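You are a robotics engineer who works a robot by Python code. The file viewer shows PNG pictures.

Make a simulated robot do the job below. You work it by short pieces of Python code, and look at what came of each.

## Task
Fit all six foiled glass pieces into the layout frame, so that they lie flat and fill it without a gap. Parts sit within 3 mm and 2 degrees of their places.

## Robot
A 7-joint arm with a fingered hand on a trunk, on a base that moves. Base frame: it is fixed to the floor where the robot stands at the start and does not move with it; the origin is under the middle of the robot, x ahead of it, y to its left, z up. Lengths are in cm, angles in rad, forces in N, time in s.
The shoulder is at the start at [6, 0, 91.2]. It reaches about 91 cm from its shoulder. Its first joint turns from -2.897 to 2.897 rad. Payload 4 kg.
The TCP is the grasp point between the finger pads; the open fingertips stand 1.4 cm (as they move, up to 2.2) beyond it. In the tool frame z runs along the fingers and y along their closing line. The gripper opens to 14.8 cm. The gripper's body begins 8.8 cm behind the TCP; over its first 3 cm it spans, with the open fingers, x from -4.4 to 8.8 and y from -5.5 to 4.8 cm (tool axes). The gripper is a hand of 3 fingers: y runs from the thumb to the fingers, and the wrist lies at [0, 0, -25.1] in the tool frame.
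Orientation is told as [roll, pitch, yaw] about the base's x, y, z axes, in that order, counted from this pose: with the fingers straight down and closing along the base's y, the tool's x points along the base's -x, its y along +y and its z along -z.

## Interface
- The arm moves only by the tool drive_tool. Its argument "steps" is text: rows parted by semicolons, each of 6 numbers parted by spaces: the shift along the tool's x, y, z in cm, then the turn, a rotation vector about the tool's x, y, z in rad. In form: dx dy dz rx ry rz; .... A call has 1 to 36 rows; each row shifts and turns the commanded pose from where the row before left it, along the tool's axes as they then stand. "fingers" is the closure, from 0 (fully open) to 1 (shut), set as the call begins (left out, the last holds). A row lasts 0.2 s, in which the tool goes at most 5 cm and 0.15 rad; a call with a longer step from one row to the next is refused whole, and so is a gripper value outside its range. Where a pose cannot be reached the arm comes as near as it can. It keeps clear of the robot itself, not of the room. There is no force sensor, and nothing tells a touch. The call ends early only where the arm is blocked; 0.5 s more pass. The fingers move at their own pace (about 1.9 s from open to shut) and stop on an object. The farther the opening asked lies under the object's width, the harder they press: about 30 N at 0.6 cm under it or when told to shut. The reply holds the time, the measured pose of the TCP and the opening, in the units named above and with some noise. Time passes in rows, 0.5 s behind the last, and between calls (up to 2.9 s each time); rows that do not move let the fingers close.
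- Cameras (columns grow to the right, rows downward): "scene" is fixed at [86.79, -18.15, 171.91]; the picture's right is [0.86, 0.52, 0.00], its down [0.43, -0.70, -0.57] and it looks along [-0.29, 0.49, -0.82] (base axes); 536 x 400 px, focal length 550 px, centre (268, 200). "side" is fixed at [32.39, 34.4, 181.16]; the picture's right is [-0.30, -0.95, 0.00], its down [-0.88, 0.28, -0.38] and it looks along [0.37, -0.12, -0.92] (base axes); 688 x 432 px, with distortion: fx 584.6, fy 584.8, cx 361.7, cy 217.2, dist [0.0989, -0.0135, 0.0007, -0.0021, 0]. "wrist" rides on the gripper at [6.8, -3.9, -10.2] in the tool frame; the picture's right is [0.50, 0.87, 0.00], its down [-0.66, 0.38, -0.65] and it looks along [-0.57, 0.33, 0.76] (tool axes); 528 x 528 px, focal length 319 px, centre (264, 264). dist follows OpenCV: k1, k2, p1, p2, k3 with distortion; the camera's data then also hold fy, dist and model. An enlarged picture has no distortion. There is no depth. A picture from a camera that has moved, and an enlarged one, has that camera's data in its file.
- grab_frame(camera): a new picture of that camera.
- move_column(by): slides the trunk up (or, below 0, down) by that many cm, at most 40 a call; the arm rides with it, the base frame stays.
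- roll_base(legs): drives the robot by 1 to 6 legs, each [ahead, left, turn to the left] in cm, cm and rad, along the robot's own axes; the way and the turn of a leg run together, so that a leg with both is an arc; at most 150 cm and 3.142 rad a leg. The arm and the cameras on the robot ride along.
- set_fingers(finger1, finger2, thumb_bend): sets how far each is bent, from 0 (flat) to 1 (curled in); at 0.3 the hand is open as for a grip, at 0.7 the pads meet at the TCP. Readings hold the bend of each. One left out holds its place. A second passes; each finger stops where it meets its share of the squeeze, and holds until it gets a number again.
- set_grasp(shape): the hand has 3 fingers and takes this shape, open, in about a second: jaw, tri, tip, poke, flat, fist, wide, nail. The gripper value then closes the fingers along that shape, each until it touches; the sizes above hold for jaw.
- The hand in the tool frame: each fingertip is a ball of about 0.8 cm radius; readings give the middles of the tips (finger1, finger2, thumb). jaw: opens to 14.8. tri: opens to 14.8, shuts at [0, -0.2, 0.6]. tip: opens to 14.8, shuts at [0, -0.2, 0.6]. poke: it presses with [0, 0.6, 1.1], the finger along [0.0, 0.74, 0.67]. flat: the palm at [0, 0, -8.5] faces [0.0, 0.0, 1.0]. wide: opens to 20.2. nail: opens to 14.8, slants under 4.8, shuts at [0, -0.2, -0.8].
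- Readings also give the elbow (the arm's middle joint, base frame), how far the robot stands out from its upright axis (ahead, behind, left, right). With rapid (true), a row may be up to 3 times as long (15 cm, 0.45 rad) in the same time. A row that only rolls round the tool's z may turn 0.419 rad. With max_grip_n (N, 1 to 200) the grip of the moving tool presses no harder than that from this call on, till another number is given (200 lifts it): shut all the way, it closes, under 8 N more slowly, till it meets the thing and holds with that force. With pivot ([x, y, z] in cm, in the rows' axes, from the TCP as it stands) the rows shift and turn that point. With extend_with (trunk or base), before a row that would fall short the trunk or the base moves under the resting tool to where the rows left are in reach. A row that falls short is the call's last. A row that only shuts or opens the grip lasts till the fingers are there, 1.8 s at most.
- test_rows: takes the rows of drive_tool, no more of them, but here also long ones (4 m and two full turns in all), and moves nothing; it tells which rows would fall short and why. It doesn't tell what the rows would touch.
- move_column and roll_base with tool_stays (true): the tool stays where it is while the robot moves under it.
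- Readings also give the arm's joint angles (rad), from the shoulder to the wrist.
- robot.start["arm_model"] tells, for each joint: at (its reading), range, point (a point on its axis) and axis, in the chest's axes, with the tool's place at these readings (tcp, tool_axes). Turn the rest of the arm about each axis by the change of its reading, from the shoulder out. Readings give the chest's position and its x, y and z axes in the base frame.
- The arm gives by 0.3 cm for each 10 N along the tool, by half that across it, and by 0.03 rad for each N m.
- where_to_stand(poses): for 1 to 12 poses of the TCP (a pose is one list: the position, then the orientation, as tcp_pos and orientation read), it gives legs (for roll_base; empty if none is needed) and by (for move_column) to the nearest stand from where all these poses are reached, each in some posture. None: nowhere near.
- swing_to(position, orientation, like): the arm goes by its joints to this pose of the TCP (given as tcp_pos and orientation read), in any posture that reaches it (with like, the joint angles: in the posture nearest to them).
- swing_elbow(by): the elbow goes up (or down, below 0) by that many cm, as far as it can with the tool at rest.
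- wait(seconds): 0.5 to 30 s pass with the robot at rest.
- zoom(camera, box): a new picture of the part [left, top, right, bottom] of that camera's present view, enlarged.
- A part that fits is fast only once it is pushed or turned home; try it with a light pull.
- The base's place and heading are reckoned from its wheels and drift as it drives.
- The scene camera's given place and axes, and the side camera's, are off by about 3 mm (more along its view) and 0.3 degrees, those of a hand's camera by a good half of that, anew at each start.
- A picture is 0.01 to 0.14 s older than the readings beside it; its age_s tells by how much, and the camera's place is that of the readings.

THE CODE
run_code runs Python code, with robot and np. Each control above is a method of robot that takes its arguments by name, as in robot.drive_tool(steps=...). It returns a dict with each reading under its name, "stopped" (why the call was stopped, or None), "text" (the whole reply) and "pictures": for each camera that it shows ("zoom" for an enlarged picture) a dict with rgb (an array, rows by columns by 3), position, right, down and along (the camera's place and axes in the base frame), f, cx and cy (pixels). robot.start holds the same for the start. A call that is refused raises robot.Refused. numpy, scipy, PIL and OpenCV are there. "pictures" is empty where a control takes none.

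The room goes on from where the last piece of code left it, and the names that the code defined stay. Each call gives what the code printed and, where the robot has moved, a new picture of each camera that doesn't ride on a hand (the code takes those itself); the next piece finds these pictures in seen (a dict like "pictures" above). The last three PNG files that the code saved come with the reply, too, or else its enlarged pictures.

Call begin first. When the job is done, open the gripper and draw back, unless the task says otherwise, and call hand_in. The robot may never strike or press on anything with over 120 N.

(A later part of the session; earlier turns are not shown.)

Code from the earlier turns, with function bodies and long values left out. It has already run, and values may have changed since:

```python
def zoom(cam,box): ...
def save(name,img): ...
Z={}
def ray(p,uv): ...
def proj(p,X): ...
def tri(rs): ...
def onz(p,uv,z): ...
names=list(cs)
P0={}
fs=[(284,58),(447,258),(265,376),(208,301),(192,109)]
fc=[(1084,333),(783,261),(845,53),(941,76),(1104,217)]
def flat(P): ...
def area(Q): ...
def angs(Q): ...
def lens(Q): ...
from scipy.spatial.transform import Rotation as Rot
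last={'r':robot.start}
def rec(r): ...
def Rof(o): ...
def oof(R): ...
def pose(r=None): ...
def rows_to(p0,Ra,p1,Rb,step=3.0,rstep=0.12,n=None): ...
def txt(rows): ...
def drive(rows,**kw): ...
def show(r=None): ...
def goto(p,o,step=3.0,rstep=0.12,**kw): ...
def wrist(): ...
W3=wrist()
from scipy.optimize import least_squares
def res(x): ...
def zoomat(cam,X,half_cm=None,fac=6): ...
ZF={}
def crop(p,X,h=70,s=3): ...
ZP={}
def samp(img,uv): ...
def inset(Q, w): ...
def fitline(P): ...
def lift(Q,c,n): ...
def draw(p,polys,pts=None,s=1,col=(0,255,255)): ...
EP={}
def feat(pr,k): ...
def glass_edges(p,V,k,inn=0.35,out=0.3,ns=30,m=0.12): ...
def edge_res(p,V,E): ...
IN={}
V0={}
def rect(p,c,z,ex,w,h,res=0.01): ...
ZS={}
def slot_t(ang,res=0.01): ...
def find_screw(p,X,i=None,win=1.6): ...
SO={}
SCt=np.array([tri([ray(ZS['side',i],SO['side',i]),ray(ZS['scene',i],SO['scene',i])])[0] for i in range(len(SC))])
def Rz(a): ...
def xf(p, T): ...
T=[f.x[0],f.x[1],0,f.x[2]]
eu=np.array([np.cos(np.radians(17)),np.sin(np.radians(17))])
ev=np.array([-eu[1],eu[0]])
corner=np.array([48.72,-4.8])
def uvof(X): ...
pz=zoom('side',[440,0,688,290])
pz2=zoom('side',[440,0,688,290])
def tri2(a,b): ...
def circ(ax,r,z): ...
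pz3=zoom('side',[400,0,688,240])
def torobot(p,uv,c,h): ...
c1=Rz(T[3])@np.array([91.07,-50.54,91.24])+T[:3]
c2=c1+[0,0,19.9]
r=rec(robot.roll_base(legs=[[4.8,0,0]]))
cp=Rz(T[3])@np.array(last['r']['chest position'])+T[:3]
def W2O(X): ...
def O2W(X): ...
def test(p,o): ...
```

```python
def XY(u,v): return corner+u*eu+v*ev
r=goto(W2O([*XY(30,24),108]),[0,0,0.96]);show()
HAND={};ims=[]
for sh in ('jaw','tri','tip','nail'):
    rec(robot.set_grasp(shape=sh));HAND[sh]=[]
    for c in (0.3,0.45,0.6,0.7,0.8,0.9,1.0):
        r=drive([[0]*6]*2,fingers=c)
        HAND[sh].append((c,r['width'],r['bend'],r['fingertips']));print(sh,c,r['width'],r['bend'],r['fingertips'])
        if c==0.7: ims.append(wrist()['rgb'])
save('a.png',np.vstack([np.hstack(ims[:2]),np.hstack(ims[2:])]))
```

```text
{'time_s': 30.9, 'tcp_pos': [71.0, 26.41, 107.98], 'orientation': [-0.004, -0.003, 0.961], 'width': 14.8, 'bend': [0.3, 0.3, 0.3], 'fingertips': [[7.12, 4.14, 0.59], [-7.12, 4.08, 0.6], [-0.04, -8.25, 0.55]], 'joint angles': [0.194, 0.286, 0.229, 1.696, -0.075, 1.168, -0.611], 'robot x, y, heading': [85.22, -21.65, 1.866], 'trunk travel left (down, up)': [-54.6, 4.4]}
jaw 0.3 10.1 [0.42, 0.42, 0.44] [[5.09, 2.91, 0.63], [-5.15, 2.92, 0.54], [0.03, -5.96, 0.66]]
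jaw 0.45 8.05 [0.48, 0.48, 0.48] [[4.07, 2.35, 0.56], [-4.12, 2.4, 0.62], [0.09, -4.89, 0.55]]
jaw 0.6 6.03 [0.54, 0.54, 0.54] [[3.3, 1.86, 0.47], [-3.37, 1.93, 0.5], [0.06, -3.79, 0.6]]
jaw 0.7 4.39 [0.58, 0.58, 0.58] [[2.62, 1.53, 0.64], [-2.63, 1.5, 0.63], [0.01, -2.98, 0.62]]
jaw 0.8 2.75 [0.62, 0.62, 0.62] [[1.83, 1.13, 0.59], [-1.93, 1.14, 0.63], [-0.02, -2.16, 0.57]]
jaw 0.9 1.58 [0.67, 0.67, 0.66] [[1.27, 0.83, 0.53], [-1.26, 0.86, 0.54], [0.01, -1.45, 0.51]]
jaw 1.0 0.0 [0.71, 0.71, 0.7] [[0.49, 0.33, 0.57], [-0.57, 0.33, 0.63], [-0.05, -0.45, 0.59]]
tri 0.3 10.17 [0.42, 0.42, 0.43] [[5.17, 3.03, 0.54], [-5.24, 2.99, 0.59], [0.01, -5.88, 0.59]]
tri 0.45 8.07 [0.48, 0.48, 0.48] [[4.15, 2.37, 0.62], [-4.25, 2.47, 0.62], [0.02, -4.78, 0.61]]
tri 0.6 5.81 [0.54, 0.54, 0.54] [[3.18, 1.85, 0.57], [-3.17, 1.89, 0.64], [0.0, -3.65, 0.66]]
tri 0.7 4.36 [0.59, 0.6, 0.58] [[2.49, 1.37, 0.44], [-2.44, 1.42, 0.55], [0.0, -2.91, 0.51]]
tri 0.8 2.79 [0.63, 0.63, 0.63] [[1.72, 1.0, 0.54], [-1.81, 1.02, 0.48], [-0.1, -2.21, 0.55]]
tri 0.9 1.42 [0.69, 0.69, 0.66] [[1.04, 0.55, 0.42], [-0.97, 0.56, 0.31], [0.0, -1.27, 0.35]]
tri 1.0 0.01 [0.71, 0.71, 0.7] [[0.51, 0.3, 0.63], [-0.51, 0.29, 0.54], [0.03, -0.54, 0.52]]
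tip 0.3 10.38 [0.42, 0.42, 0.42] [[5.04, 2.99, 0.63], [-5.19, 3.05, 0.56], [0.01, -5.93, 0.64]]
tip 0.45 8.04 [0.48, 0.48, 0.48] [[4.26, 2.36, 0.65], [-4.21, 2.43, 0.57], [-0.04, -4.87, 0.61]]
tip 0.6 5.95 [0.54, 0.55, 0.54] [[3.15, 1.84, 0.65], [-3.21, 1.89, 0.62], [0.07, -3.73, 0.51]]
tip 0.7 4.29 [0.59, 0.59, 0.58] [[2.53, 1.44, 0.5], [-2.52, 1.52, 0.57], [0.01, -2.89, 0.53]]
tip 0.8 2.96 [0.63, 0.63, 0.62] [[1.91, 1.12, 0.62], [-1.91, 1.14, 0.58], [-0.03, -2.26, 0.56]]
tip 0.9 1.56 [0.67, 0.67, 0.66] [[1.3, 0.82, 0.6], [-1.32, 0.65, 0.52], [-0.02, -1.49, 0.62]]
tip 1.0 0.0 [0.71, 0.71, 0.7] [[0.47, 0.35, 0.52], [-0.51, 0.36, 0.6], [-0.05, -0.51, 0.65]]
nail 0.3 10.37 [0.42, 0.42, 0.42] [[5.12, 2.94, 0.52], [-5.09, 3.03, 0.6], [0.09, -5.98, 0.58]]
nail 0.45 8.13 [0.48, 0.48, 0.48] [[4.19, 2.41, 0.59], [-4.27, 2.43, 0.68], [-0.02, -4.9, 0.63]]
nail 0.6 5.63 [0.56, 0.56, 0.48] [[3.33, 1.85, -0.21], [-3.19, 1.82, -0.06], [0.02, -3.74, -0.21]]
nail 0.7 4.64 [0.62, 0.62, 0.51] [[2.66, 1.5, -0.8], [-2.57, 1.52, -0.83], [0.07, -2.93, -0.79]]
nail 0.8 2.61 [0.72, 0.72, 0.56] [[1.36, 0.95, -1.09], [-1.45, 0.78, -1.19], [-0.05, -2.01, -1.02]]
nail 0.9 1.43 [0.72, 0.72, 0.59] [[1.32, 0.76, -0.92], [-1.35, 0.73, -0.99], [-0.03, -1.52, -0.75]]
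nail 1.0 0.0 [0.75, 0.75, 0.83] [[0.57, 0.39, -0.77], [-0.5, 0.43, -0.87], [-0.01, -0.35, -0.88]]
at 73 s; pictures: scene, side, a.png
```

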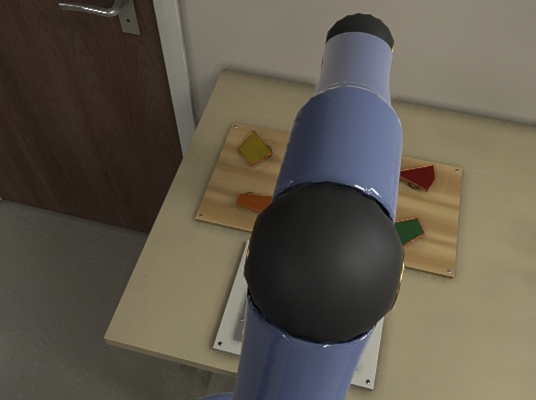

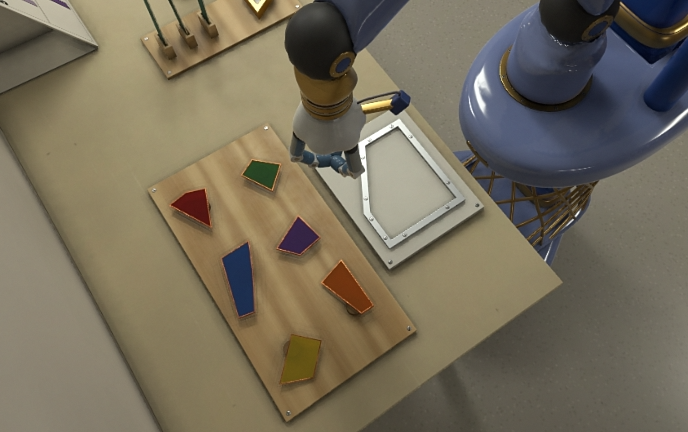

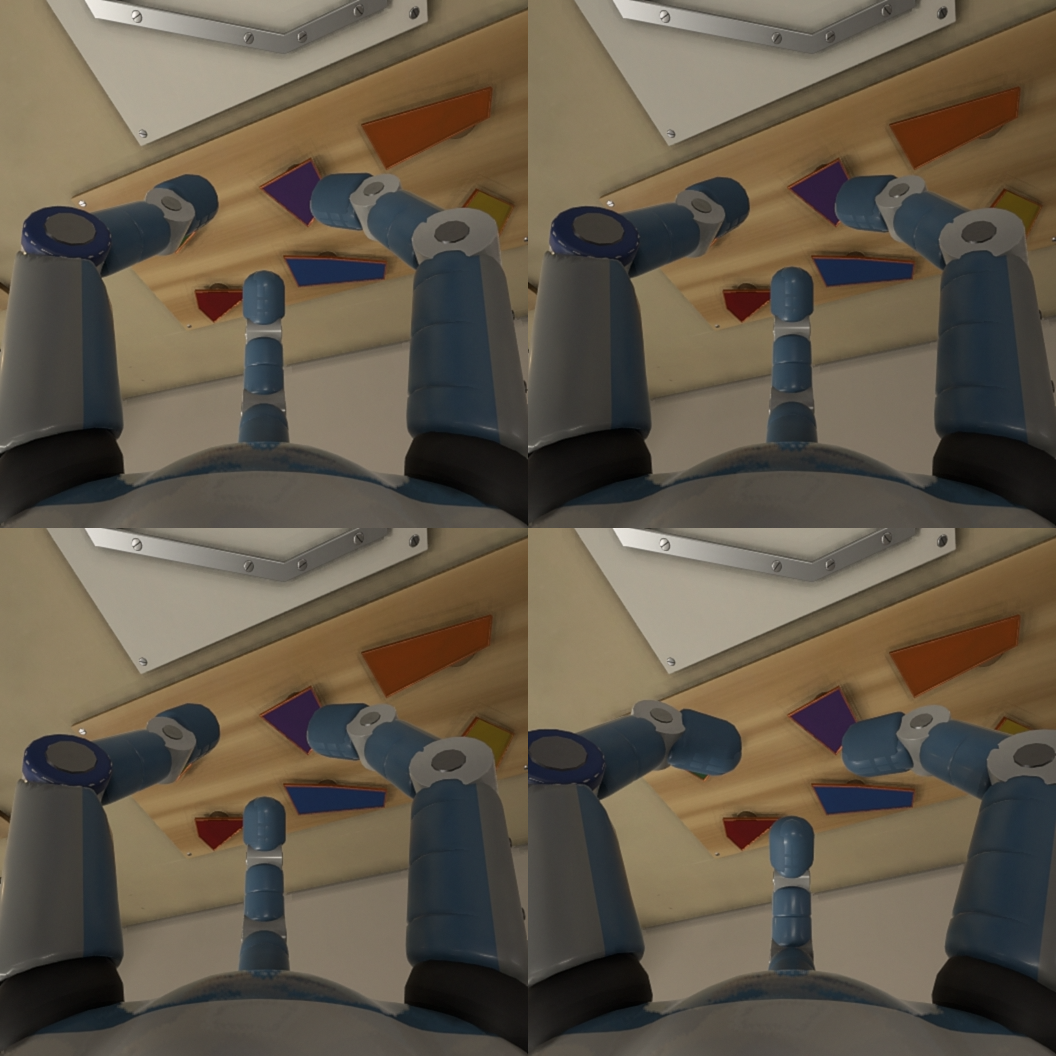

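```python
rec(robot.set_grasp(shape='jaw'))
np.set_printoptions(precision=3,suppress=True,linewidth=160)
for i in range(3):
    g=robot.grab_frame(camera='wrist');p=g['pictures']['wrist'];print(p['position'],p['along'],[k for k in g.keys()])
for i in range(4):
    r=rec(robot.wait(seconds=0.5));p=wrist();print(r['tcp_pos'],r['orientation'],r['joint angles'],r['chest position'],p['position'],p['along'])
    Rt=Rof(r['orientation']);print('   ',Rt.T@(p['position']-r['tcp_pos']),Rt.T@p['along'],Rt.T@p['right'])
def wzoom(uv,fac):
    h=264/fac;x0=np.clip(uv[0]-h,0,528-2*h);y0=np.clip(uv[1]-h,0,528-2*h)
    return zoom('wrist',[x0,y0,x0+2*h,y0+2*h])
w=xf(wrist(),T)
save('a.png',draw(w,[V0[k] for k in names],proj(w,SCt),s=2))
pz=wzoom((264,300),4);print(pz['position'],pz['f'],pz['rgb'].shape)
save('b.png',pz['rgb'])
```

```text
[ 70.25  18.56 118.06] [ 0.061  0.652 -0.755] ['stopped', 'text', 'taken', 'pictures']
[ 70.25  18.56 118.06] [ 0.061  0.652 -0.755] ['stopped', 'text', 'taken', 'pictures']
[ 70.25  18.56 118.06] [ 0.061  0.652 -0.755] ['stopped', 'text', 'taken', 'pictures']
[71.0, 26.4, 107.98] [-0.002, -0.005, 0.964] [0.194, 0.284, 0.229, 1.7, -0.075, 1.164, -0.611] [85.23, -21.42, 111.07] [ 70.25  18.56 118.06] [ 0.06   0.653 -0.755]
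    [  6.818  -3.875 -10.106] [-0.567  0.324  0.757] [0.497 0.868 0.001]
[71.0, 26.4, 107.98] [-0.002, -0.005, 0.964] [0.194, 0.284, 0.229, 1.7, -0.075, 1.164, -0.611] [85.23, -21.42, 111.07] [ 70.25  18.56 118.06] [ 0.06   0.653 -0.755]
    [  6.818  -3.875 -10.106] [-0.567  0.324  0.757] [0.497 0.868 0.001]
[71.0, 26.4, 107.98] [-0.002, -0.005, 0.964] [0.194, 0.284, 0.229, 1.7, -0.075, 1.164, -0.611] [85.23, -21.42, 111.07] [ 70.25  18.56 118.06] [ 0.06   0.653 -0.755]
    [  6.818  -3.875 -10.106] [-0.567  0.324  0.757] [0.497 0.868 0.001]
[71.0, 26.4, 107.98] [-0.002, -0.005, 0.964] [0.194, 0.284, 0.229, 1.7, -0.075, 1.164, -0.611] [85.23, -21.42, 111.07] [ 70.25  18.56 118.06] [ 0.06   0.653 -0.755]
    [  6.818  -3.875 -10.106] [-0.567  0.324  0.757] [0.497 0.868 0.001]
[ 70.25  18.56 118.06] 1274.9 (528, 528, 3)
at 76 s; pictures: scene, side, a.png, b.png
```

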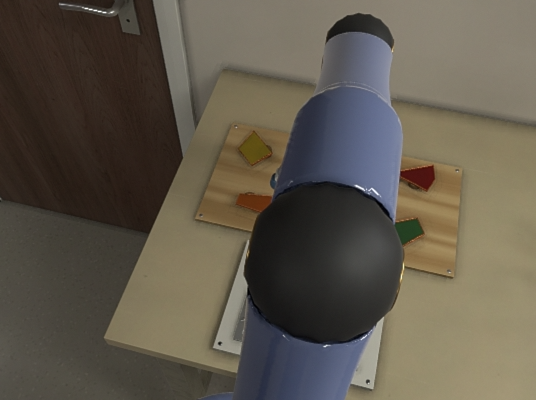

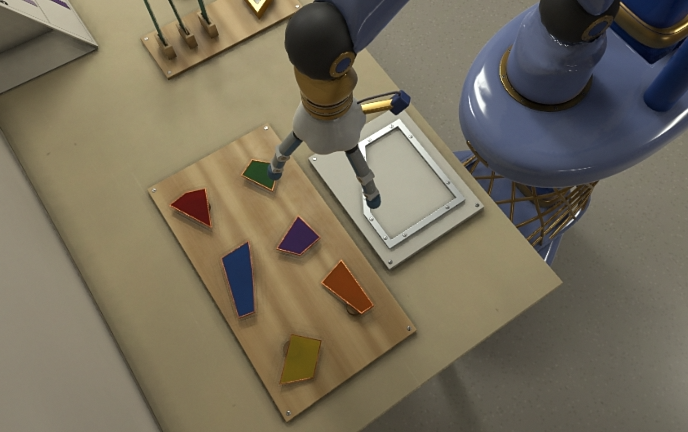

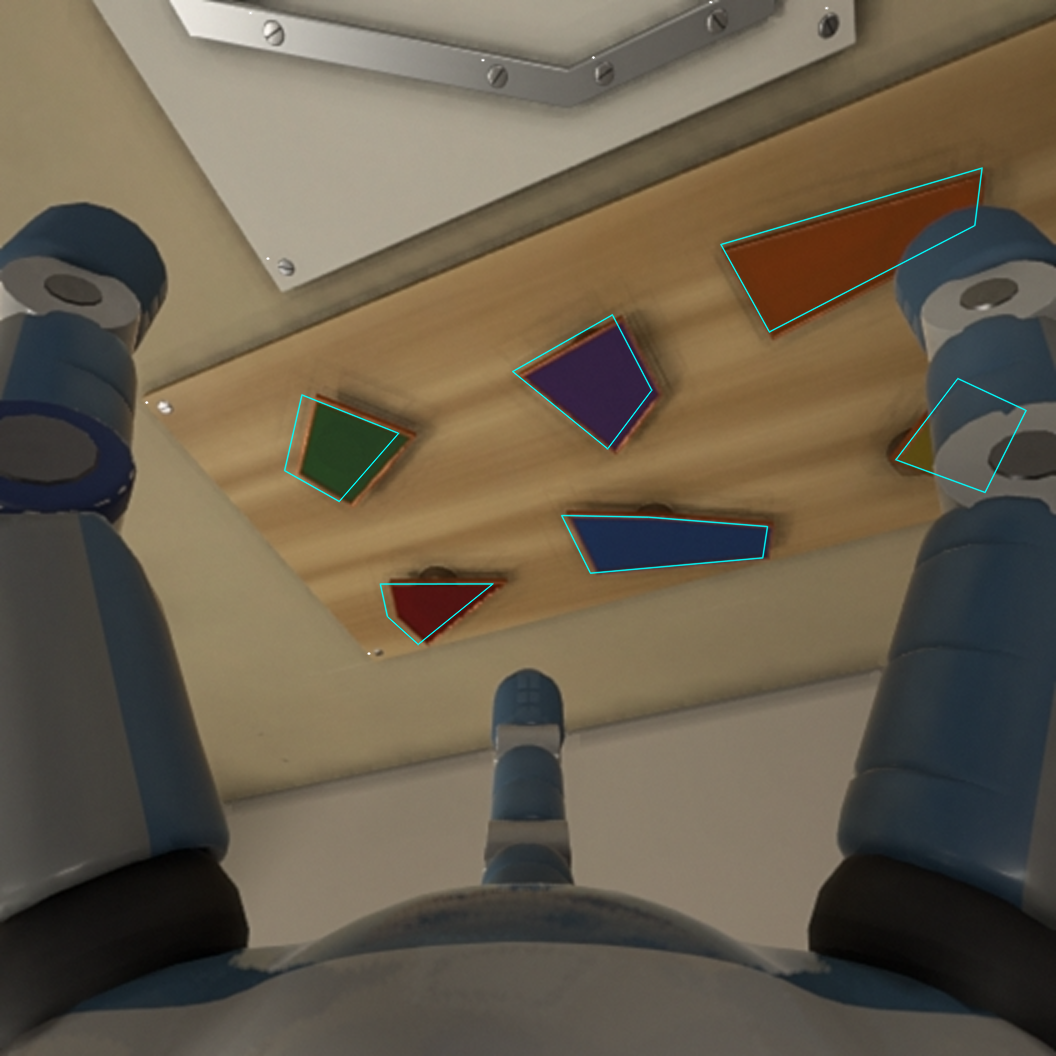

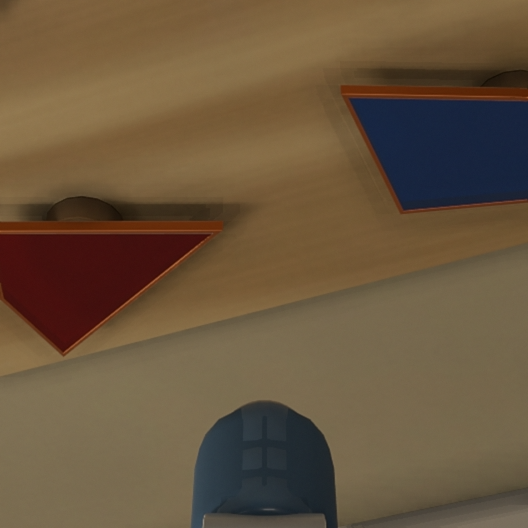

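```python
w0=wrist()
obs={8:(274,33),7:(497,76),6:(603,73),5:(716,20),13:(828,25),12:(286,267),15:(165,407)}
f=least_squares(lambda x:np.concatenate([proj(xf(w0,x),SCt[i])[0]-np.array(obs[i])/2 for i in obs]),T);print(f.x,f.fun)
T=list(f.x)
def camR(p):
    M=np.stack([p['right'],p['down'],p['along']],1);u,s,vt=np.linalg.svd(M);return u@vt
MOUNT=[]
VIEWS=[]
def collect(ids=None):
    r=last['r'];w=wrist();Rt=Rof(r['orientation'])
    MOUNT.append((Rt.T@(w['position']-r['tcp_pos']),Rt.T@camR(w)))
    ww=xf(w,T);ob={}
    for i,X in enumerate(SCt):
        d=X-ww['position']
        if d@ww['along']<3: continue
        uv=proj(ww,X)[0];dist=np.linalg.norm(d)
        if not(10<uv[0]<518 and 10<uv[1]<430) or dist>48 or -d[2]/dist<0.5: continue
        z=wzoom(uv,min(6,max(2.5,dist/6)));zz=xf(z,T)
        q,_,s,Y=find_screw(zz,X,i,win=1.8)
        # to full-frame pixel
        q0=np.array([264+(q[0]-z['cx'])*w['f']/z['f'],264+(q[1]-z['cy'])*w['f']/z['f']])
        if s>0.35: ob[i]=(q0,float(s),(Y-X)[:2].round(2).tolist())
    VIEWS.append((w,ob,r));print(len(VIEWS)-1,r['tcp_pos'],r['orientation'],{i:(round(o[1],2),o[2]) for i,o in ob.items()})
    return w
ims=[]
for (u,v,z,o) in [(30,24,108,[0,0,0.96]),(29,9,104,[0,0,1.3]),(24,13,103,[0,0,0.0]),(28,18,103,[0,0,-1.2]),(31,19,103,[0,0,-2.2])]:
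    goto(W2O([*XY(u,v),z]),o,rstep=0.14);rec(robot.wait(seconds=0.5));ims.append(collect()['rgb'])
show()
save('a.png',np.hstack(ims[1:4]))
```

```text
[-0.115 -0.028  0.646  0.002] [-0.428 -0.229 -0.277  0.114  0.02   0.223  0.195  0.09   0.102  0.003  0.066 -0.022  0.483 -0.26 ]
0 [70.48, 26.72, 107.4] [-0.002, 0.004, 0.953] {6: (0.49, [-0.04, 0.15]), 7: (0.57, [-0.01, 0.15]), 8: (0.86, [0.06, 0.16]), 12: (0.82, [0.08, 0.21]), 15: (0.82, [0.19, 0.29])}
1 [74.09, 12.17, 103.15] [-0.001, -0.004, 1.299] {0: (0.78, [0.04, 0.03]), 1: (0.68, [0.0, 0.02]), 2: (0.46, [-0.06, 0.0]), 3: (0.46, [-0.07, 0.03]), 4: (0.51, [-0.1, 0.07]), 5: (0.55, [-0.08, 0.09]), 6: (0.53, [-0.09, 0.11]), 7: (0.56, [-0.06, 0.11]), 8: (0.6, [0.02, 0.11]), 9: (0.72, [0.02, 0.08]), 10: (0.93, [0.04, 0.03]), 11: (0.48, [-0.07, -0.01]), 12: (0.65, [0.03, 0.18]), 13: (0.6, [-0.11, 0.09])}
2 [67.98, 14.54, 102.38] [-0.001, 0.0, 0.002] {0: (0.88, [0.21, -0.05]), 1: (0.83, [0.19, -0.07]), 2: (0.83, [0.14, -0.09]), 3: (0.69, [0.13, -0.09]), 4: (0.6, [0.12, -0.06]), 5: (0.65, [0.12, -0.03]), 6: (0.68, [0.16, -0.02]), 7: (0.75, [0.18, -0.02]), 8: (0.83, [0.25, -0.01]), 9: (0.89, [0.24, -0.04]), 10: (0.85, [0.21, -0.06]), 12: (0.83, [0.28, 0.07]), 13: (0.64, [0.1, -0.03]), 15: (0.8, [0.45, 0.2])}
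3 [70.5, 20.43, 102.24] [-0.004, -0.001, -1.195] {0: (0.72, [0.37, -0.09]), 1: (0.73, [0.32, -0.11]), 2: (0.59, [0.2, -0.1]), 3: (0.64, [0.19, -0.08]), 4: (0.59, [0.16, -0.08]), 5: (0.49, [0.17, -0.05]), 6: (0.66, [0.18, -0.07]), 7: (0.81, [0.25, -0.07]), 8: (0.77, [0.37, -0.07]), 9: (0.83, [0.39, -0.08]), 10: (0.8, [0.39, -0.1]), 11: (0.62, [0.2, -0.05]), 12: (0.82, [0.44, 0.04])}
4 [72.89, 22.2, 102.38] [-0.001, -0.001, -2.202] {0: (0.64, [0.21, -0.21]), 1: (0.62, [0.18, -0.22]), 2: (0.86, [0.17, -0.16]), 3: (0.76, [0.18, -0.13]), 4: (0.59, [0.17, -0.18]), 5: (0.5, [0.17, -0.17]), 6: (0.53, [0.14, -0.21]), 7: (0.55, [0.15, -0.22]), 8: (0.65, [0.19, -0.23]), 9: (0.66, [0.21, -0.21]), 10: (0.79, [0.23, -0.22]), 11: (0.87, [0.2, -0.1]), 12: (0.79, [0.24, -0.2]), 13: (0.52, [0.18, -0.16])}
{'time_s': 87.7, 'tcp_pos': [72.89, 22.2, 102.38], 'orientation': [-0.001, -0.001, -2.202], 'width': 14.78, 'bend': [0.3, 0.3, 0.3], 'fingertips': [[7.11, 4.02, 0.64], [-7.08, 4.03, 0.59], [-0.04, -8.18, 0.64]], 'joint angles': [0.016, 0.22, -0.014, 1.962, 0.007, 0.96, 2.464], 'robot x, y, heading': [85.22, -21.65, 1.866], 'trunk travel left (down, up)': [-54.6, 4.4]}
at 88 s; pictures: scene, side, a.png
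```

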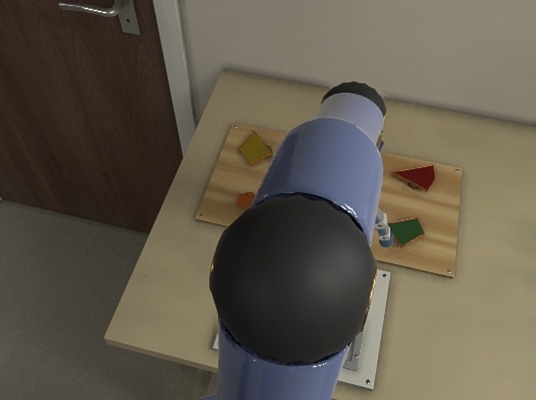

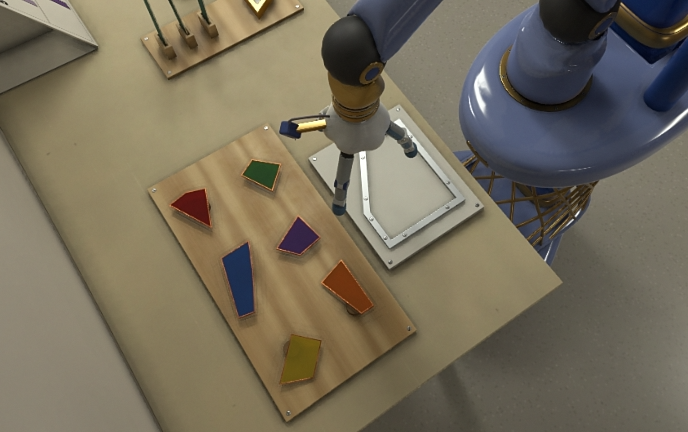

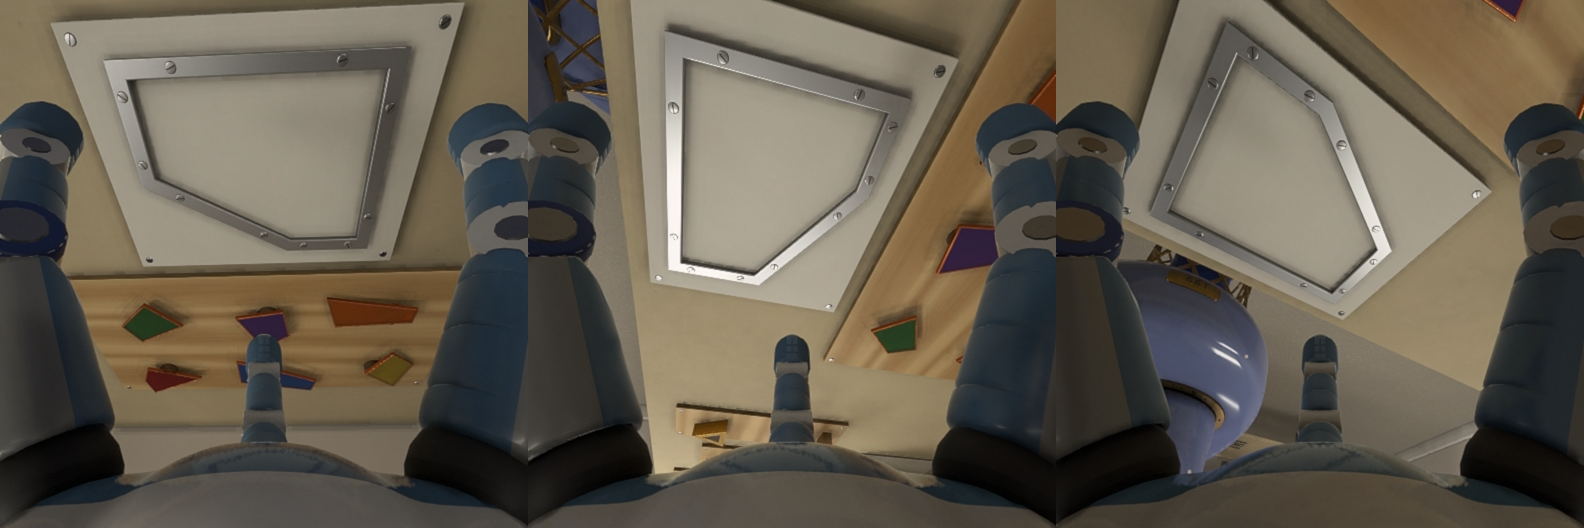

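```python
WP={k:[] for k in names}
def piece_zoom(k,V,w,Tt):
    uv=proj(xf(w,Tt),V);lo,hi=uv.min(0),uv.max(0);c=(lo+hi)/2;h=(hi-lo).max()/2+10
    return wzoom(c,min(6,max(1.0,264/h)))
def collect_p(ks):
    w=collect()
    for k in ks: WP[k].append(piece_zoom(k,V0[k],w,T))
    return w
def tiltR(yaw,tilt):
    az=yaw+np.radians(30);ax=np.array([-np.sin(az),np.cos(az),0])
    return Rot.from_rotvec(ax*tilt).as_matrix()@Rof([0,0,yaw])   # +tilt: camera looks more downward
ims=[]
for (u,v,z,yaw,t,ks) in [(30,19,103,-2.0,0.3,[]),(29,14,104,0,0.4,[]),(30,15,103,0.3,-0.2,[]),(29,14,103,1.3,0.4,[]),
    (42,33,101,1.2,0,['green','red']),(29,33,101,1.3,0,['purple','blue']),(17,31,101,1.4,0,['orange','yellow']),
    (17,35,101,0,0,['orange','purple','blue']),(37,37,101,-0.3,0,['green','red']),(32,35,101,2.7,0,['purple','blue','orange']),(16,37,101,2.6,0,['yellow','orange'])]:
    goto(W2O([*XY(u,v),z]),tiltR(yaw,t),rstep=0.14);rec(robot.wait(seconds=0.5));ims.append(collect_p(ks)['rgb'])
show()
save('a.png',np.vstack([np.hstack(ims[4:7]),np.hstack(ims[8:11])]))
```

```text
5 [71.96, 22.22, 102.58] [-0.153, 0.259, -2.02] {0: (0.68, [0.25, -0.24]), 1: (0.65, [0.2, -0.26]), 2: (0.73, [0.12, -0.24]), 3: (0.67, [0.11, -0.2]), 4: (0.54, [0.08, -0.2]), 5: (0.48, [0.08, -0.17]), 6: (0.5, [0.09, -0.19]), 7: (0.56, [0.12, -0.2]), 8: (0.77, [0.22, -0.21]), 9: (0.75, [0.25, -0.22]), 10: (0.8, [0.28, -0.26]), 11: (0.85, [0.11, -0.21]), 12: (0.82, [0.26, -0.13]), 13: (0.51, [0.07, -0.16])}
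6 [72.54, 16.91, 103.42] [-0.205, 0.342, -0.034] {0: (0.8, [0.19, -0.04]), 1: (0.84, [0.16, -0.04]), 2: (0.56, [0.09, -0.05]), 3: (0.5, [0.1, -0.01]), 4: (0.49, [0.08, -0.01]), 5: (0.53, [0.1, 0.02]), 6: (0.56, [0.1, 0.01]), 7: (0.58, [0.13, 0.01]), 8: (0.75, [0.2, 0.0]), 9: (0.78, [0.21, -0.03]), 10: (0.78, [0.18, -0.06]), 12: (0.82, [0.25, 0.05]), 13: (0.59, [0.07, 0.03]), 15: (0.85, [0.37, 0.14])}
7 [73.12, 18.22, 102.23] [0.104, -0.175, 0.285] {0: (0.9, [0.22, 0.03]), 1: (0.89, [0.2, 0.01]), 6: (0.59, [0.11, 0.08]), 7: (0.65, [0.14, 0.08]), 8: (0.83, [0.22, 0.08]), 9: (0.96, [0.25, 0.05]), 12: (0.84, [0.27, 0.19]), 15: (0.79, [0.46, 0.35])}
8 [72.45, 16.82, 102.43] [-0.206, 0.348, 1.269] {0: (0.73, [0.05, -0.16]), 1: (0.8, [0.02, -0.15]), 2: (0.55, [-0.03, -0.16]), 3: (0.47, [-0.02, -0.13]), 4: (0.48, [-0.02, -0.13]), 5: (0.48, [-0.01, -0.12]), 6: (0.48, [-0.03, -0.13]), 7: (0.52, [-0.01, -0.13]), 8: (0.67, [0.05, -0.12]), 9: (0.79, [0.06, -0.16]), 10: (0.8, [0.03, -0.17]), 11: (0.55, [-0.03, -0.15]), 12: (0.74, [0.05, -0.1]), 13: (0.5, [-0.02, -0.11])}
9 [79.65, 38.92, 100.28] [-0.001, -0.001, 1.199] {14: (0.59, [0.14, 0.45]), 15: (0.88, [0.19, 0.09])}
10 [66.89, 35.2, 100.44] [-0.001, -0.003, 1.3] {}
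11 [56.03, 29.67, 100.23] [0.001, 0.002, 1.395] {16: (0.51, [-0.18, 0.01]), 17: (0.62, [-0.2, 0.2])}
12 [55.1, 33.56, 100.55] [0.003, 0.002, 0.005] {12: (0.54, [0.52, 0.0])}
13 [73.55, 40.99, 100.29] [-0.003, 0.0, -0.296] {12: (0.84, [0.3, 0.05]), 14: (0.7, [0.5, 0.32]), 15: (0.8, [0.49, 0.04])}
14 [69.08, 37.99, 100.27] [-0.003, 0.004, 2.694] {13: (0.56, [-0.1, -0.28]), 16: (0.75, [-0.06, -0.24]), 17: (0.46, [0.03, -0.2])}
15 [53.49, 35.46, 100.19] [0.004, -0.003, 2.604] {16: (0.59, [-0.05, -0.14]), 17: (0.58, [-0.01, -0.18])}
{'time_s': 116.9, 'tcp_pos': [53.49, 35.46, 100.19], 'orientation': [0.004, -0.003, 2.604], 'width': 14.78, 'bend': [0.3, 0.3, 0.3], 'fingertips': [[7.11, 4.02, 0.64], [-7.08, 4.03, 0.59], [-0.04, -8.18, 0.64]], 'joint angles': [-0.009, 0.871, 0.457, 1.031, -0.351, 1.309, -1.895], 'robot x, y, heading': [85.22, -21.65, 1.866], 'trunk travel left (down, up)': [-54.6, 4.4]}
at 117 s; pictures: scene, side, a.png
```

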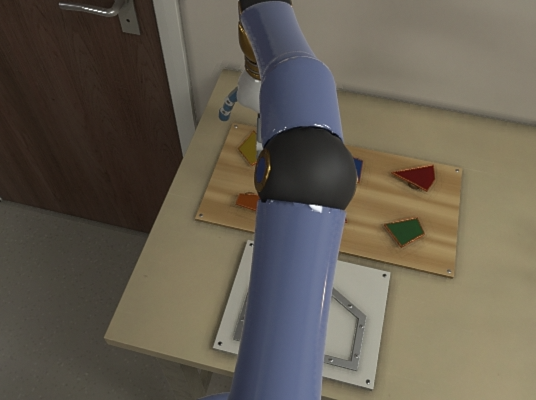

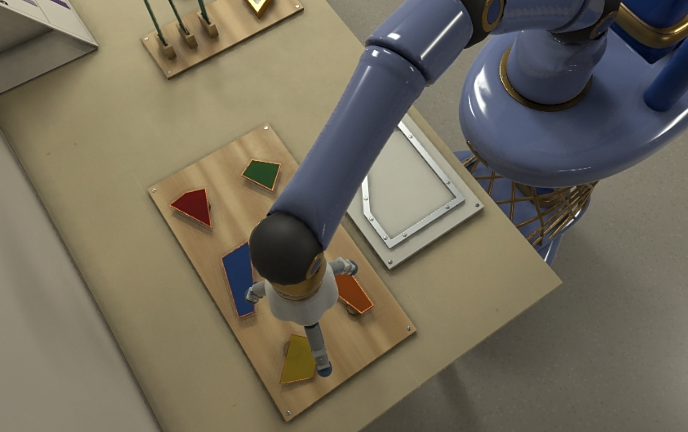

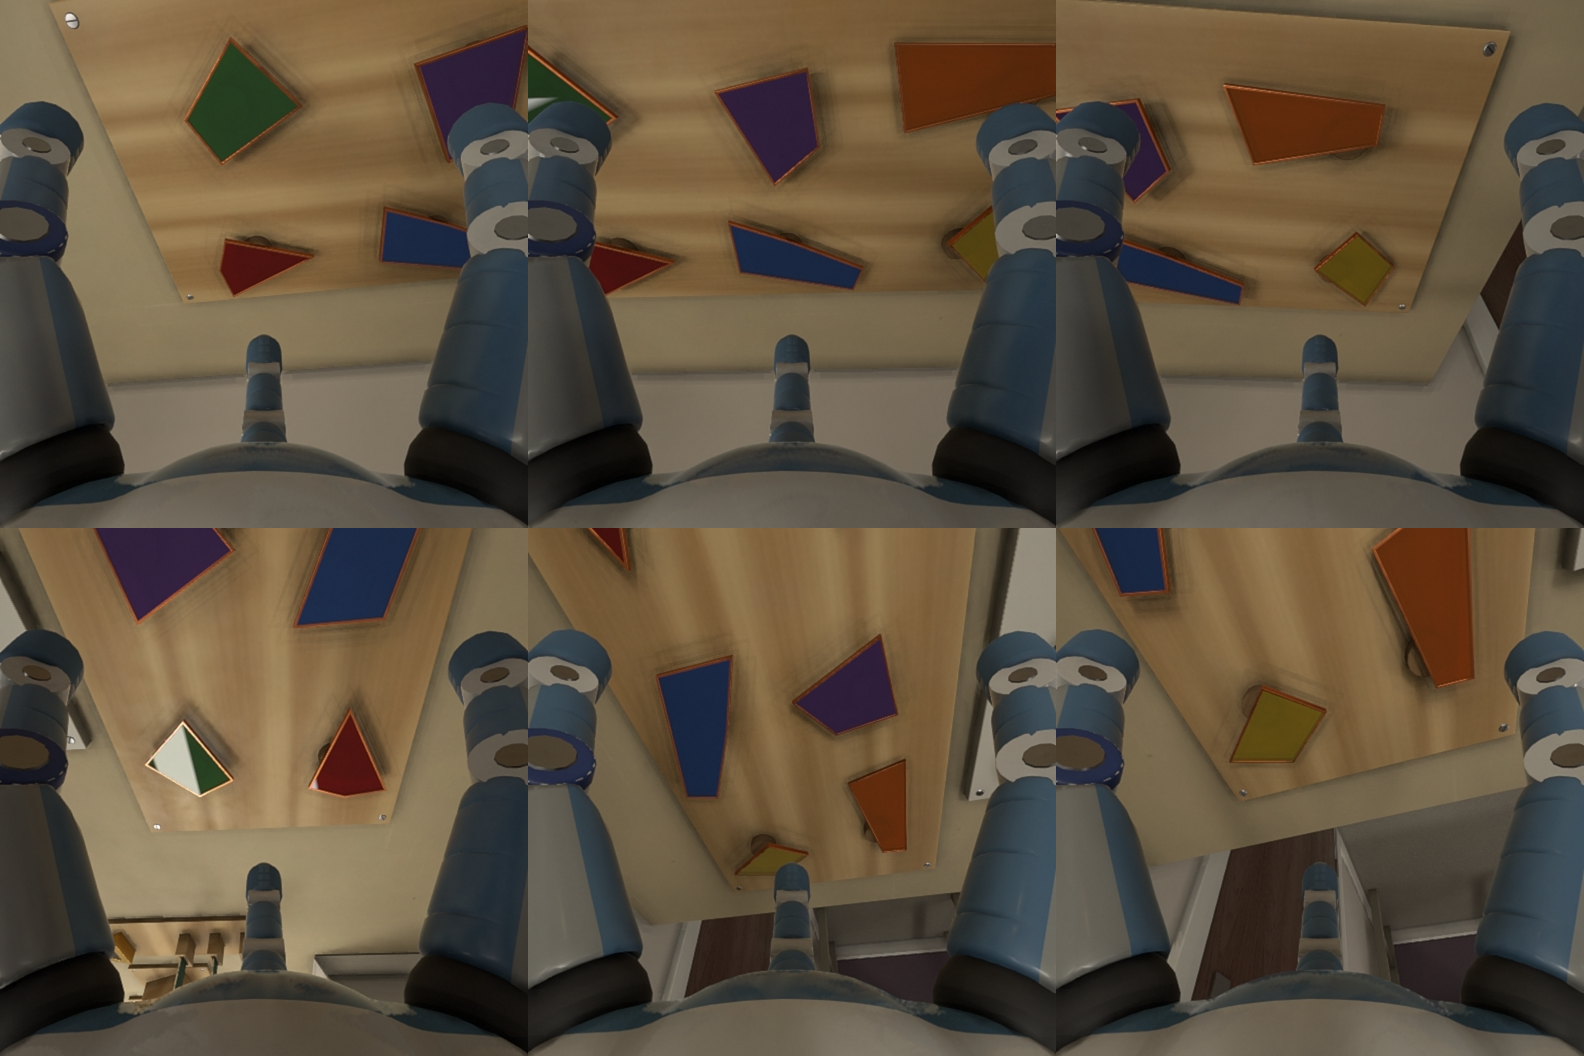

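```python
def setcam(p,pos,R):
    q=dict(p);q['position']=pos;q['right'],q['down'],q['along']=R[:,0],R[:,1],R[:,2];return q
def corr(p,x):
    R=camR(p);return setcam(p,np.array(p['position'])+R@x[:3],R@Rot.from_rotvec(x[3:6]).as_matrix())
Ti=[*(-Rz(-T[3])@np.array(T[:3])),-T[3]]
def unpack(x): return x[:6],x[6:12],x[12:18],x[18:].reshape(-1,3)
ZSo={k:xf(v,Ti) for k,v in ZS.items()}
def ba(x,sep=False):
    m,a,b,S=unpack(x);o1=[];o2=[]
    for w,ob,_ in VIEWS:
        if not ob: continue
        c=corr(w,m);ids=list(ob);uv=proj(c,S[ids]);d=np.linalg.norm(S[ids]-c['position'],axis=1)
        o1.append(((uv-np.array([ob[i][0] for i in ids]))*d[:,None]/w['f']).ravel())
    for cam,y in(('side',a),('scene',b)):
        c0=corr(ZSo[cam,0],y)
        for i in range(len(S)):
            c=dict(c0);z=ZSo[cam,i];c['f'],c['cx'],c['cy']=z['f'],z['cx'],z['cy']
            o2.append((proj(c,S[i])[0]-SO[cam,i])*100/z['f'])
    o1=np.concatenate(o1);o2=np.concatenate(o2)
    if sep: return o1,o2
    return np.r_[o1,o2,m[:3]*0.015/0.3,m[3:]*0.015/0.005]
x0=np.r_[np.zeros(18),np.array([W2O(X) for X in SCt]).ravel()]
f=least_squares(ba,x0,loss='soft_l1',f_scale=0.02,x_scale=np.r_[[1,1,1,.01,.01,.01]*3,np.ones(54)])
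CM,CA,CB,SCo=unpack(f.x);o1,o2=ba(f.x,True)
print(CM,CA,CB);print('rms',o1.std(),o2.std(),np.abs(o1).max(),np.abs(o2).max());print(SCo)
print(np.mean([m[0] for m in MOUNT],0),np.std([m[0] for m in MOUNT],0))
j=0
for n_,(w,ob,_) in enumerate(VIEWS):
    e=o1[j:j+2*len(ob)].reshape(-1,2);j+=2*len(ob)
    if len(e): print(n_,e.mean(0),e.std(0))
```

```text
[-0.01   0.074 -0.2    0.003 -0.002 -0.002] [ 0.394  0.139 -0.463  0.003 -0.003  0.002] [-0.549 -0.762 -0.895 -0.008  0.005 -0.004]
rms 0.05293740276502238 0.010519654465325901 0.17767947515493224 0.032502641804488884
[[84.091 12.344 89.781]
 [81.031  9.747 89.777]
 [70.459  6.589 89.782]
 [66.086  8.39  89.75 ]
 [63.528 16.955 89.744]
 [63.998 20.206 89.739]
 [67.955 21.397 89.752]
 [71.868 21.145 89.739]
 [79.655 19.206 89.751]
 [82.7   16.992 89.785]
 [87.334  9.9   89.275]
 [65.097  3.271 89.266]
 [82.134 27.352 89.28 ]
 [59.904 20.694 89.267]
 [84.78  55.284 88.86 ]
 [91.155 34.002 88.813]
 [48.752 21.324 88.858]
 [42.399 42.6   88.819]]
[  6.757  -3.914 -10.244] [0.062 0.062 0.102]
0 [-0.04  -0.137] [0.021 0.019]
1 [-0.003 -0.103] [0.014 0.028]
2 [0.051 0.022] [0.018 0.021]
3 [-0.054  0.023] [0.04 0.02]
4 [-0.003  0.053] [0.021 0.034]
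5 [ 0.035 -0.027] [0.033 0.015]
6 [ 0.003 -0.026] [0.021 0.014]
7 [0.01  0.002] [0.014 0.009]
8 [-0.016  0.059] [0.017 0.017]
9 [ 0.038 -0.014] [0.014 0.029]
11 [-0.036 -0.145] [0.039 0.033]
12 [ 0.14  -0.105] [0. 0.]
13 [-0.006 -0.011] [0.008 0.015]
14 [-0.074  0.011] [0.013 0.011]
15 [-0.011  0.038] [0.001 0.021]
at 117 s; pictures: none, as the robot has not moved
```

```python
NV=len(VIEWS)
grp=np.array([0]*10+[1]*4+[2]*4)
def unp2(x):
    S=np.c_[x[21:57].reshape(-1,2),x[18:21][grp]]
    return x[:6],x[6:12],x[12:18],S,x[57:57+6*NV].reshape(NV,6)
def withz(c0,z):
    c=dict(c0);c['f'],c['cx'],c['cy'],c['rgb']=z['f'],z['cx'],z['cy'],z['rgb'];return c
def ba2(x,sep=False):
    m,a,b,S,D=unp2(x);o1=[];o2=[]
    for (w,ob,_),dd in zip(VIEWS,D):
        if not ob: continue
        c=corr(w,m+dd);ids=list(ob);uv=proj(c,S[ids]);d=np.linalg.norm(S[ids]-c['position'],axis=1)
        o1.append(((uv-np.array([ob[i][0] for i in ids]))*d[:,None]/w['f']).ravel())
    for cam,y in(('side',a),('scene',b)):
        c0=corr(ZSo[cam,0],y)
        for i in range(len(S)):
            z=ZSo[cam,i];o2.append((proj(withz(c0,z),S[i])[0]-SO[cam,i])*100/z['f'])
    o1=np.concatenate(o1);o2=np.concatenate(o2)
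    if sep: return o1,o2
    s=0.01
    return np.r_[o1,o2,m[:3]*s/0.2,m[3:]*s/0.003,(D[:,:3]*s/0.07).ravel(),(D[:,3:]*s/0.002).ravel()]
x0=np.r_[CM,CA,CB,89.76,89.27,88.83,SCo[:,:2].ravel(),np.zeros(6*NV)]
f=least_squares(ba2,x0,loss='soft_l1',f_scale=0.02,x_scale='jac')
CM,CA,CB,SCo,D=unp2(f.x);o1,o2=ba2(f.x,True)
print(CM,CA,CB);print('rms',o1.std(),o2.std(),np.abs(o1).max(),np.abs(o2).max());print(SCo)
for (w,ob,r),dd in zip(VIEWS,D): print(r['tcp_pos'],r['orientation'],camR(w)@dd[:3],camR(w)@dd[3:]*1000)
print('screw dists',np.linalg.norm(SCo[10]-SCo[11]),np.linalg.norm(SCo[11]-SCo[13]),np.linalg.norm(SCo[14]-SCo[15]),np.linalg.norm(SCo[15]-SCo[16]))
```

```text
[-0.005 -0.04  -0.146 -0.    -0.002 -0.002] [ 0.209  0.069 -0.271  0.002 -0.001  0.002] [-0.383 -0.605 -0.684 -0.006  0.003 -0.004]
rms 0.005598969783149131 0.008349075965583505 0.017060796541602644 0.023167033501339564
[[84.052 12.377 89.787]
 [80.998  9.791 89.787]
 [70.449  6.64  89.787]
 [66.092  8.442 89.787]
 [63.54  16.973 89.787]
 [64.006 20.211 89.787]
 [67.954 21.388 89.787]
 [71.856 21.138 89.787]
 [79.623 19.211 89.787]
 [82.667 17.013 89.787]
 [87.282  9.936 89.291]
 [65.111  3.32  89.291]
 [82.095 27.334 89.291]
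 [59.91  20.72  89.291]
 [84.714 55.191 88.88 ]
 [91.059 33.969 88.88 ]
 [48.779 21.356 88.88 ]
 [42.443 42.585 88.88 ]]
[70.48, 26.72, 107.4] [-0.002, 0.004, 0.953] [ 0.001 -0.083  0.007] [-1.159 -0.288 -0.371]
[74.09, 12.17, 103.15] [-0.001, -0.004, 1.299] [ 0.038 -0.04   0.011] [-0.088  0.772  0.485]
[67.98, 14.54, 102.38] [-0.001, 0.0, 0.002] [-0.027  0.068  0.011] [ 0.776 -0.698 -0.793]
[70.5, 20.43, 102.24] [-0.004, -0.001, -1.195] [ 0.05  -0.024 -0.068] [-2.231  1.123 -1.301]
[72.89, 22.2, 102.38] [-0.001, -0.001, -2.202] [-0.018  0.012  0.102] [-0.726  0.51   0.037]
[71.96, 22.22, 102.58] [-0.153, 0.259, -2.02] [ 0.031 -0.009 -0.063] [-0.186  0.259 -0.735]
[72.54, 16.91, 103.42] [-0.205, 0.342, -0.034] [-0.021 -0.013 -0.016] [ 0.941 -0.148  0.645]
[73.12, 18.22, 102.23] [0.104, -0.175, 0.285] [-0.004  0.027  0.022] [-0.157  0.327 -0.287]
[72.45, 16.82, 102.43] [-0.206, 0.348, 1.269] [0.021 0.06  0.041] [1.248 1.092 0.538]
[79.65, 38.92, 100.28] [-0.001, -0.001, 1.199] [-0.012 -0.001 -0.031] [-1.304  0.145  1.648]
[66.89, 35.2, 100.44] [-0.001, -0.003, 1.3] [ 0. -0. -0.] [-0.  0. -0.]
[56.03, 29.67, 100.23] [0.001, 0.002, 1.395] [ 0.007  0.004 -0.09 ] [-0.871 -1.161  1.264]
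[55.1, 33.56, 100.55] [0.003, 0.002, 0.005] [-0.023  0.014 -0.037] [0.319 1.42  0.38 ]
[73.55, 40.99, 100.29] [-0.003, 0.0, -0.296] [-0.013 -0.043  0.04 ] [-0.641  0.637 -0.335]
[69.08, 37.99, 100.27] [-0.003, 0.004, 2.694] [-0.03   0.015  0.002] [ 0.679  0.61  -0.81 ]
[53.49, 35.46, 100.19] [0.004, -0.003, 2.604] [0.001 0.012 0.065] [-0.412  0.667 -0.945]
screw dists 23.13682794343358 18.1607659601896 22.150381765189238 44.12175868920121
at 117 s; pictures: none, as the robot has not moved
```

```python
CAM={'side':corr(ZSo['side',0],CA),'scene':corr(ZSo['scene',0],CB)}
def fx(cam,z): return withz(CAM[cam],z)
ZPo={k:fx(k[0],v) for k,v in ZP.items()}
VO={}
for k in names:
    V=np.array([tri([ray(ZPo[cam,k],proj(ZP[cam,k],X)[0]) for cam in('side','scene')])[0] for X in V0[k]])
    c=V.mean(0);_,_,n=flat(V)
    def mk(x):
        xy=x[3:].reshape(-1,2);z=x[0]+((xy-c[:2])@x[1:3] if k in('yellow','orange') else 0*xy[:,0])
        return np.c_[xy,z]
    f=least_squares(lambda x:np.concatenate([edge_res(ZPo[cam,k],mk(x),EP[cam,k]) for cam in('side','scene')]),np.r_[c[2],-n[:2]/n[2],V[:,:2].ravel()],loss='soft_l1',f_scale=0.01)
    V=mk(f.x);VO[k]=V
    Q,c,n=flat(V+np.random.randn(*V.shape)*1e-7);IN[k]=Q;O=inset(Q,-0.13)
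    print(k,'z',V[:,2],'rms',np.sqrt(np.mean(f.fun**2)).round(4),'n',n,'\n   len',lens(O),'ang',angs(O),area(O))
Fo=np.array([tri([ray(fx('side',Z['side','frame']),a),ray(fx('scene',Z['scene','frame']),(b[0]-688,b[1]))])[0] for a,b in zip(fs,fc)]);print(Fo)
Fo=np.array([onz(fx('side',Z['side','frame']),a,89.65) for a in fs]);print(Fo)
tiles=[]
for i in range(5):
    a,b=Fo[i],Fo[(i+1)%5];e=(b-a)/np.linalg.norm(b-a);row=[]
    for cam in('side','scene'):
        for j,X in((i,a+e*2),((i+1)%5,b-e*2)):
            p=fx(cam,ZF[cam,j]);im=rect(p,X,89.65,e[:2],1.5,2.6,0.01);im[130,::6]=(255,0,0);row.append(im)
    tiles.append(np.hstack(row))
save('a.png',np.vstack([np.hstack(tiles[:2]),np.hstack(tiles[2:4]),np.hstack([tiles[4],tiles[4]*0])]))
ims=[]
for k in names:
    for z in WP[k][:2]:
        ims.append(draw(corr(z,CM),[VO[k]]))
save('b.png',np.vstack([np.hstack(ims[i:i+4]) for i in(0,4,8)])[::1,::1])
```

```text
yellow z [90.824 89.945 89.168 89.79 ] rms 0.0208 n [-0.22  -0.101  0.97 ] 
   len [4.775 5.571 5.161 7.486] ang [ 89.696  90.595 111.185  68.524] -31.275449568984143
blue z [90.187 90.187 90.187 90.187 90.187] rms 0.0098 n [0. 0. 1.] 
   len [ 5.124  6.958  2.69  10.476  5.242] ang [ 66.196 175.473 103.31   89.937 105.084] -43.837121207448014
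red z [90.189 90.189 90.189 90.189] rms 0.0097 n [-0. -0.  1.] 
   len [7.47  8.488 3.499 3.249] ang [ 90.286  47.621  72.684 149.408] -26.31192650326328
green z [90.187 90.187 90.187 90.187] rms 0.0116 n [-0.  0.  1.] 
   len [5.142 5.262 6.267 3.499] ang [107.847  87.269  74.844  90.04 ] -24.4770058739154
purple z [90.172 90.172 90.172 90.172] rms 0.0131 n [0. 0. 1.] 
   len [5.563 4.522 4.088 6.831] ang [ 73.427  89.196 120.507  76.869] -26.174326153817347
orange z [89.147 90.688 90.643 89.291] rms 0.0128 n [0.151 0.064 0.986] 
   len [9.781 2.354 8.587 5.161] ang [ 72.099  90.072 107.255  90.574] -33.66863732889137
[[83.728 11.255 89.784]
 [67.378  6.262 89.506]
 [63.463 19.372 89.558]
 [69.207 21.109 89.377]
 [81.813 17.971 89.848]]
[[83.77  11.195 89.65 ]
 [67.343  6.326 89.65 ]
 [63.433 19.389 89.65 ]
 [69.059 21.116 89.65 ]
 [81.992 17.989 89.65 ]]
at 117 s; pictures: a.png
```

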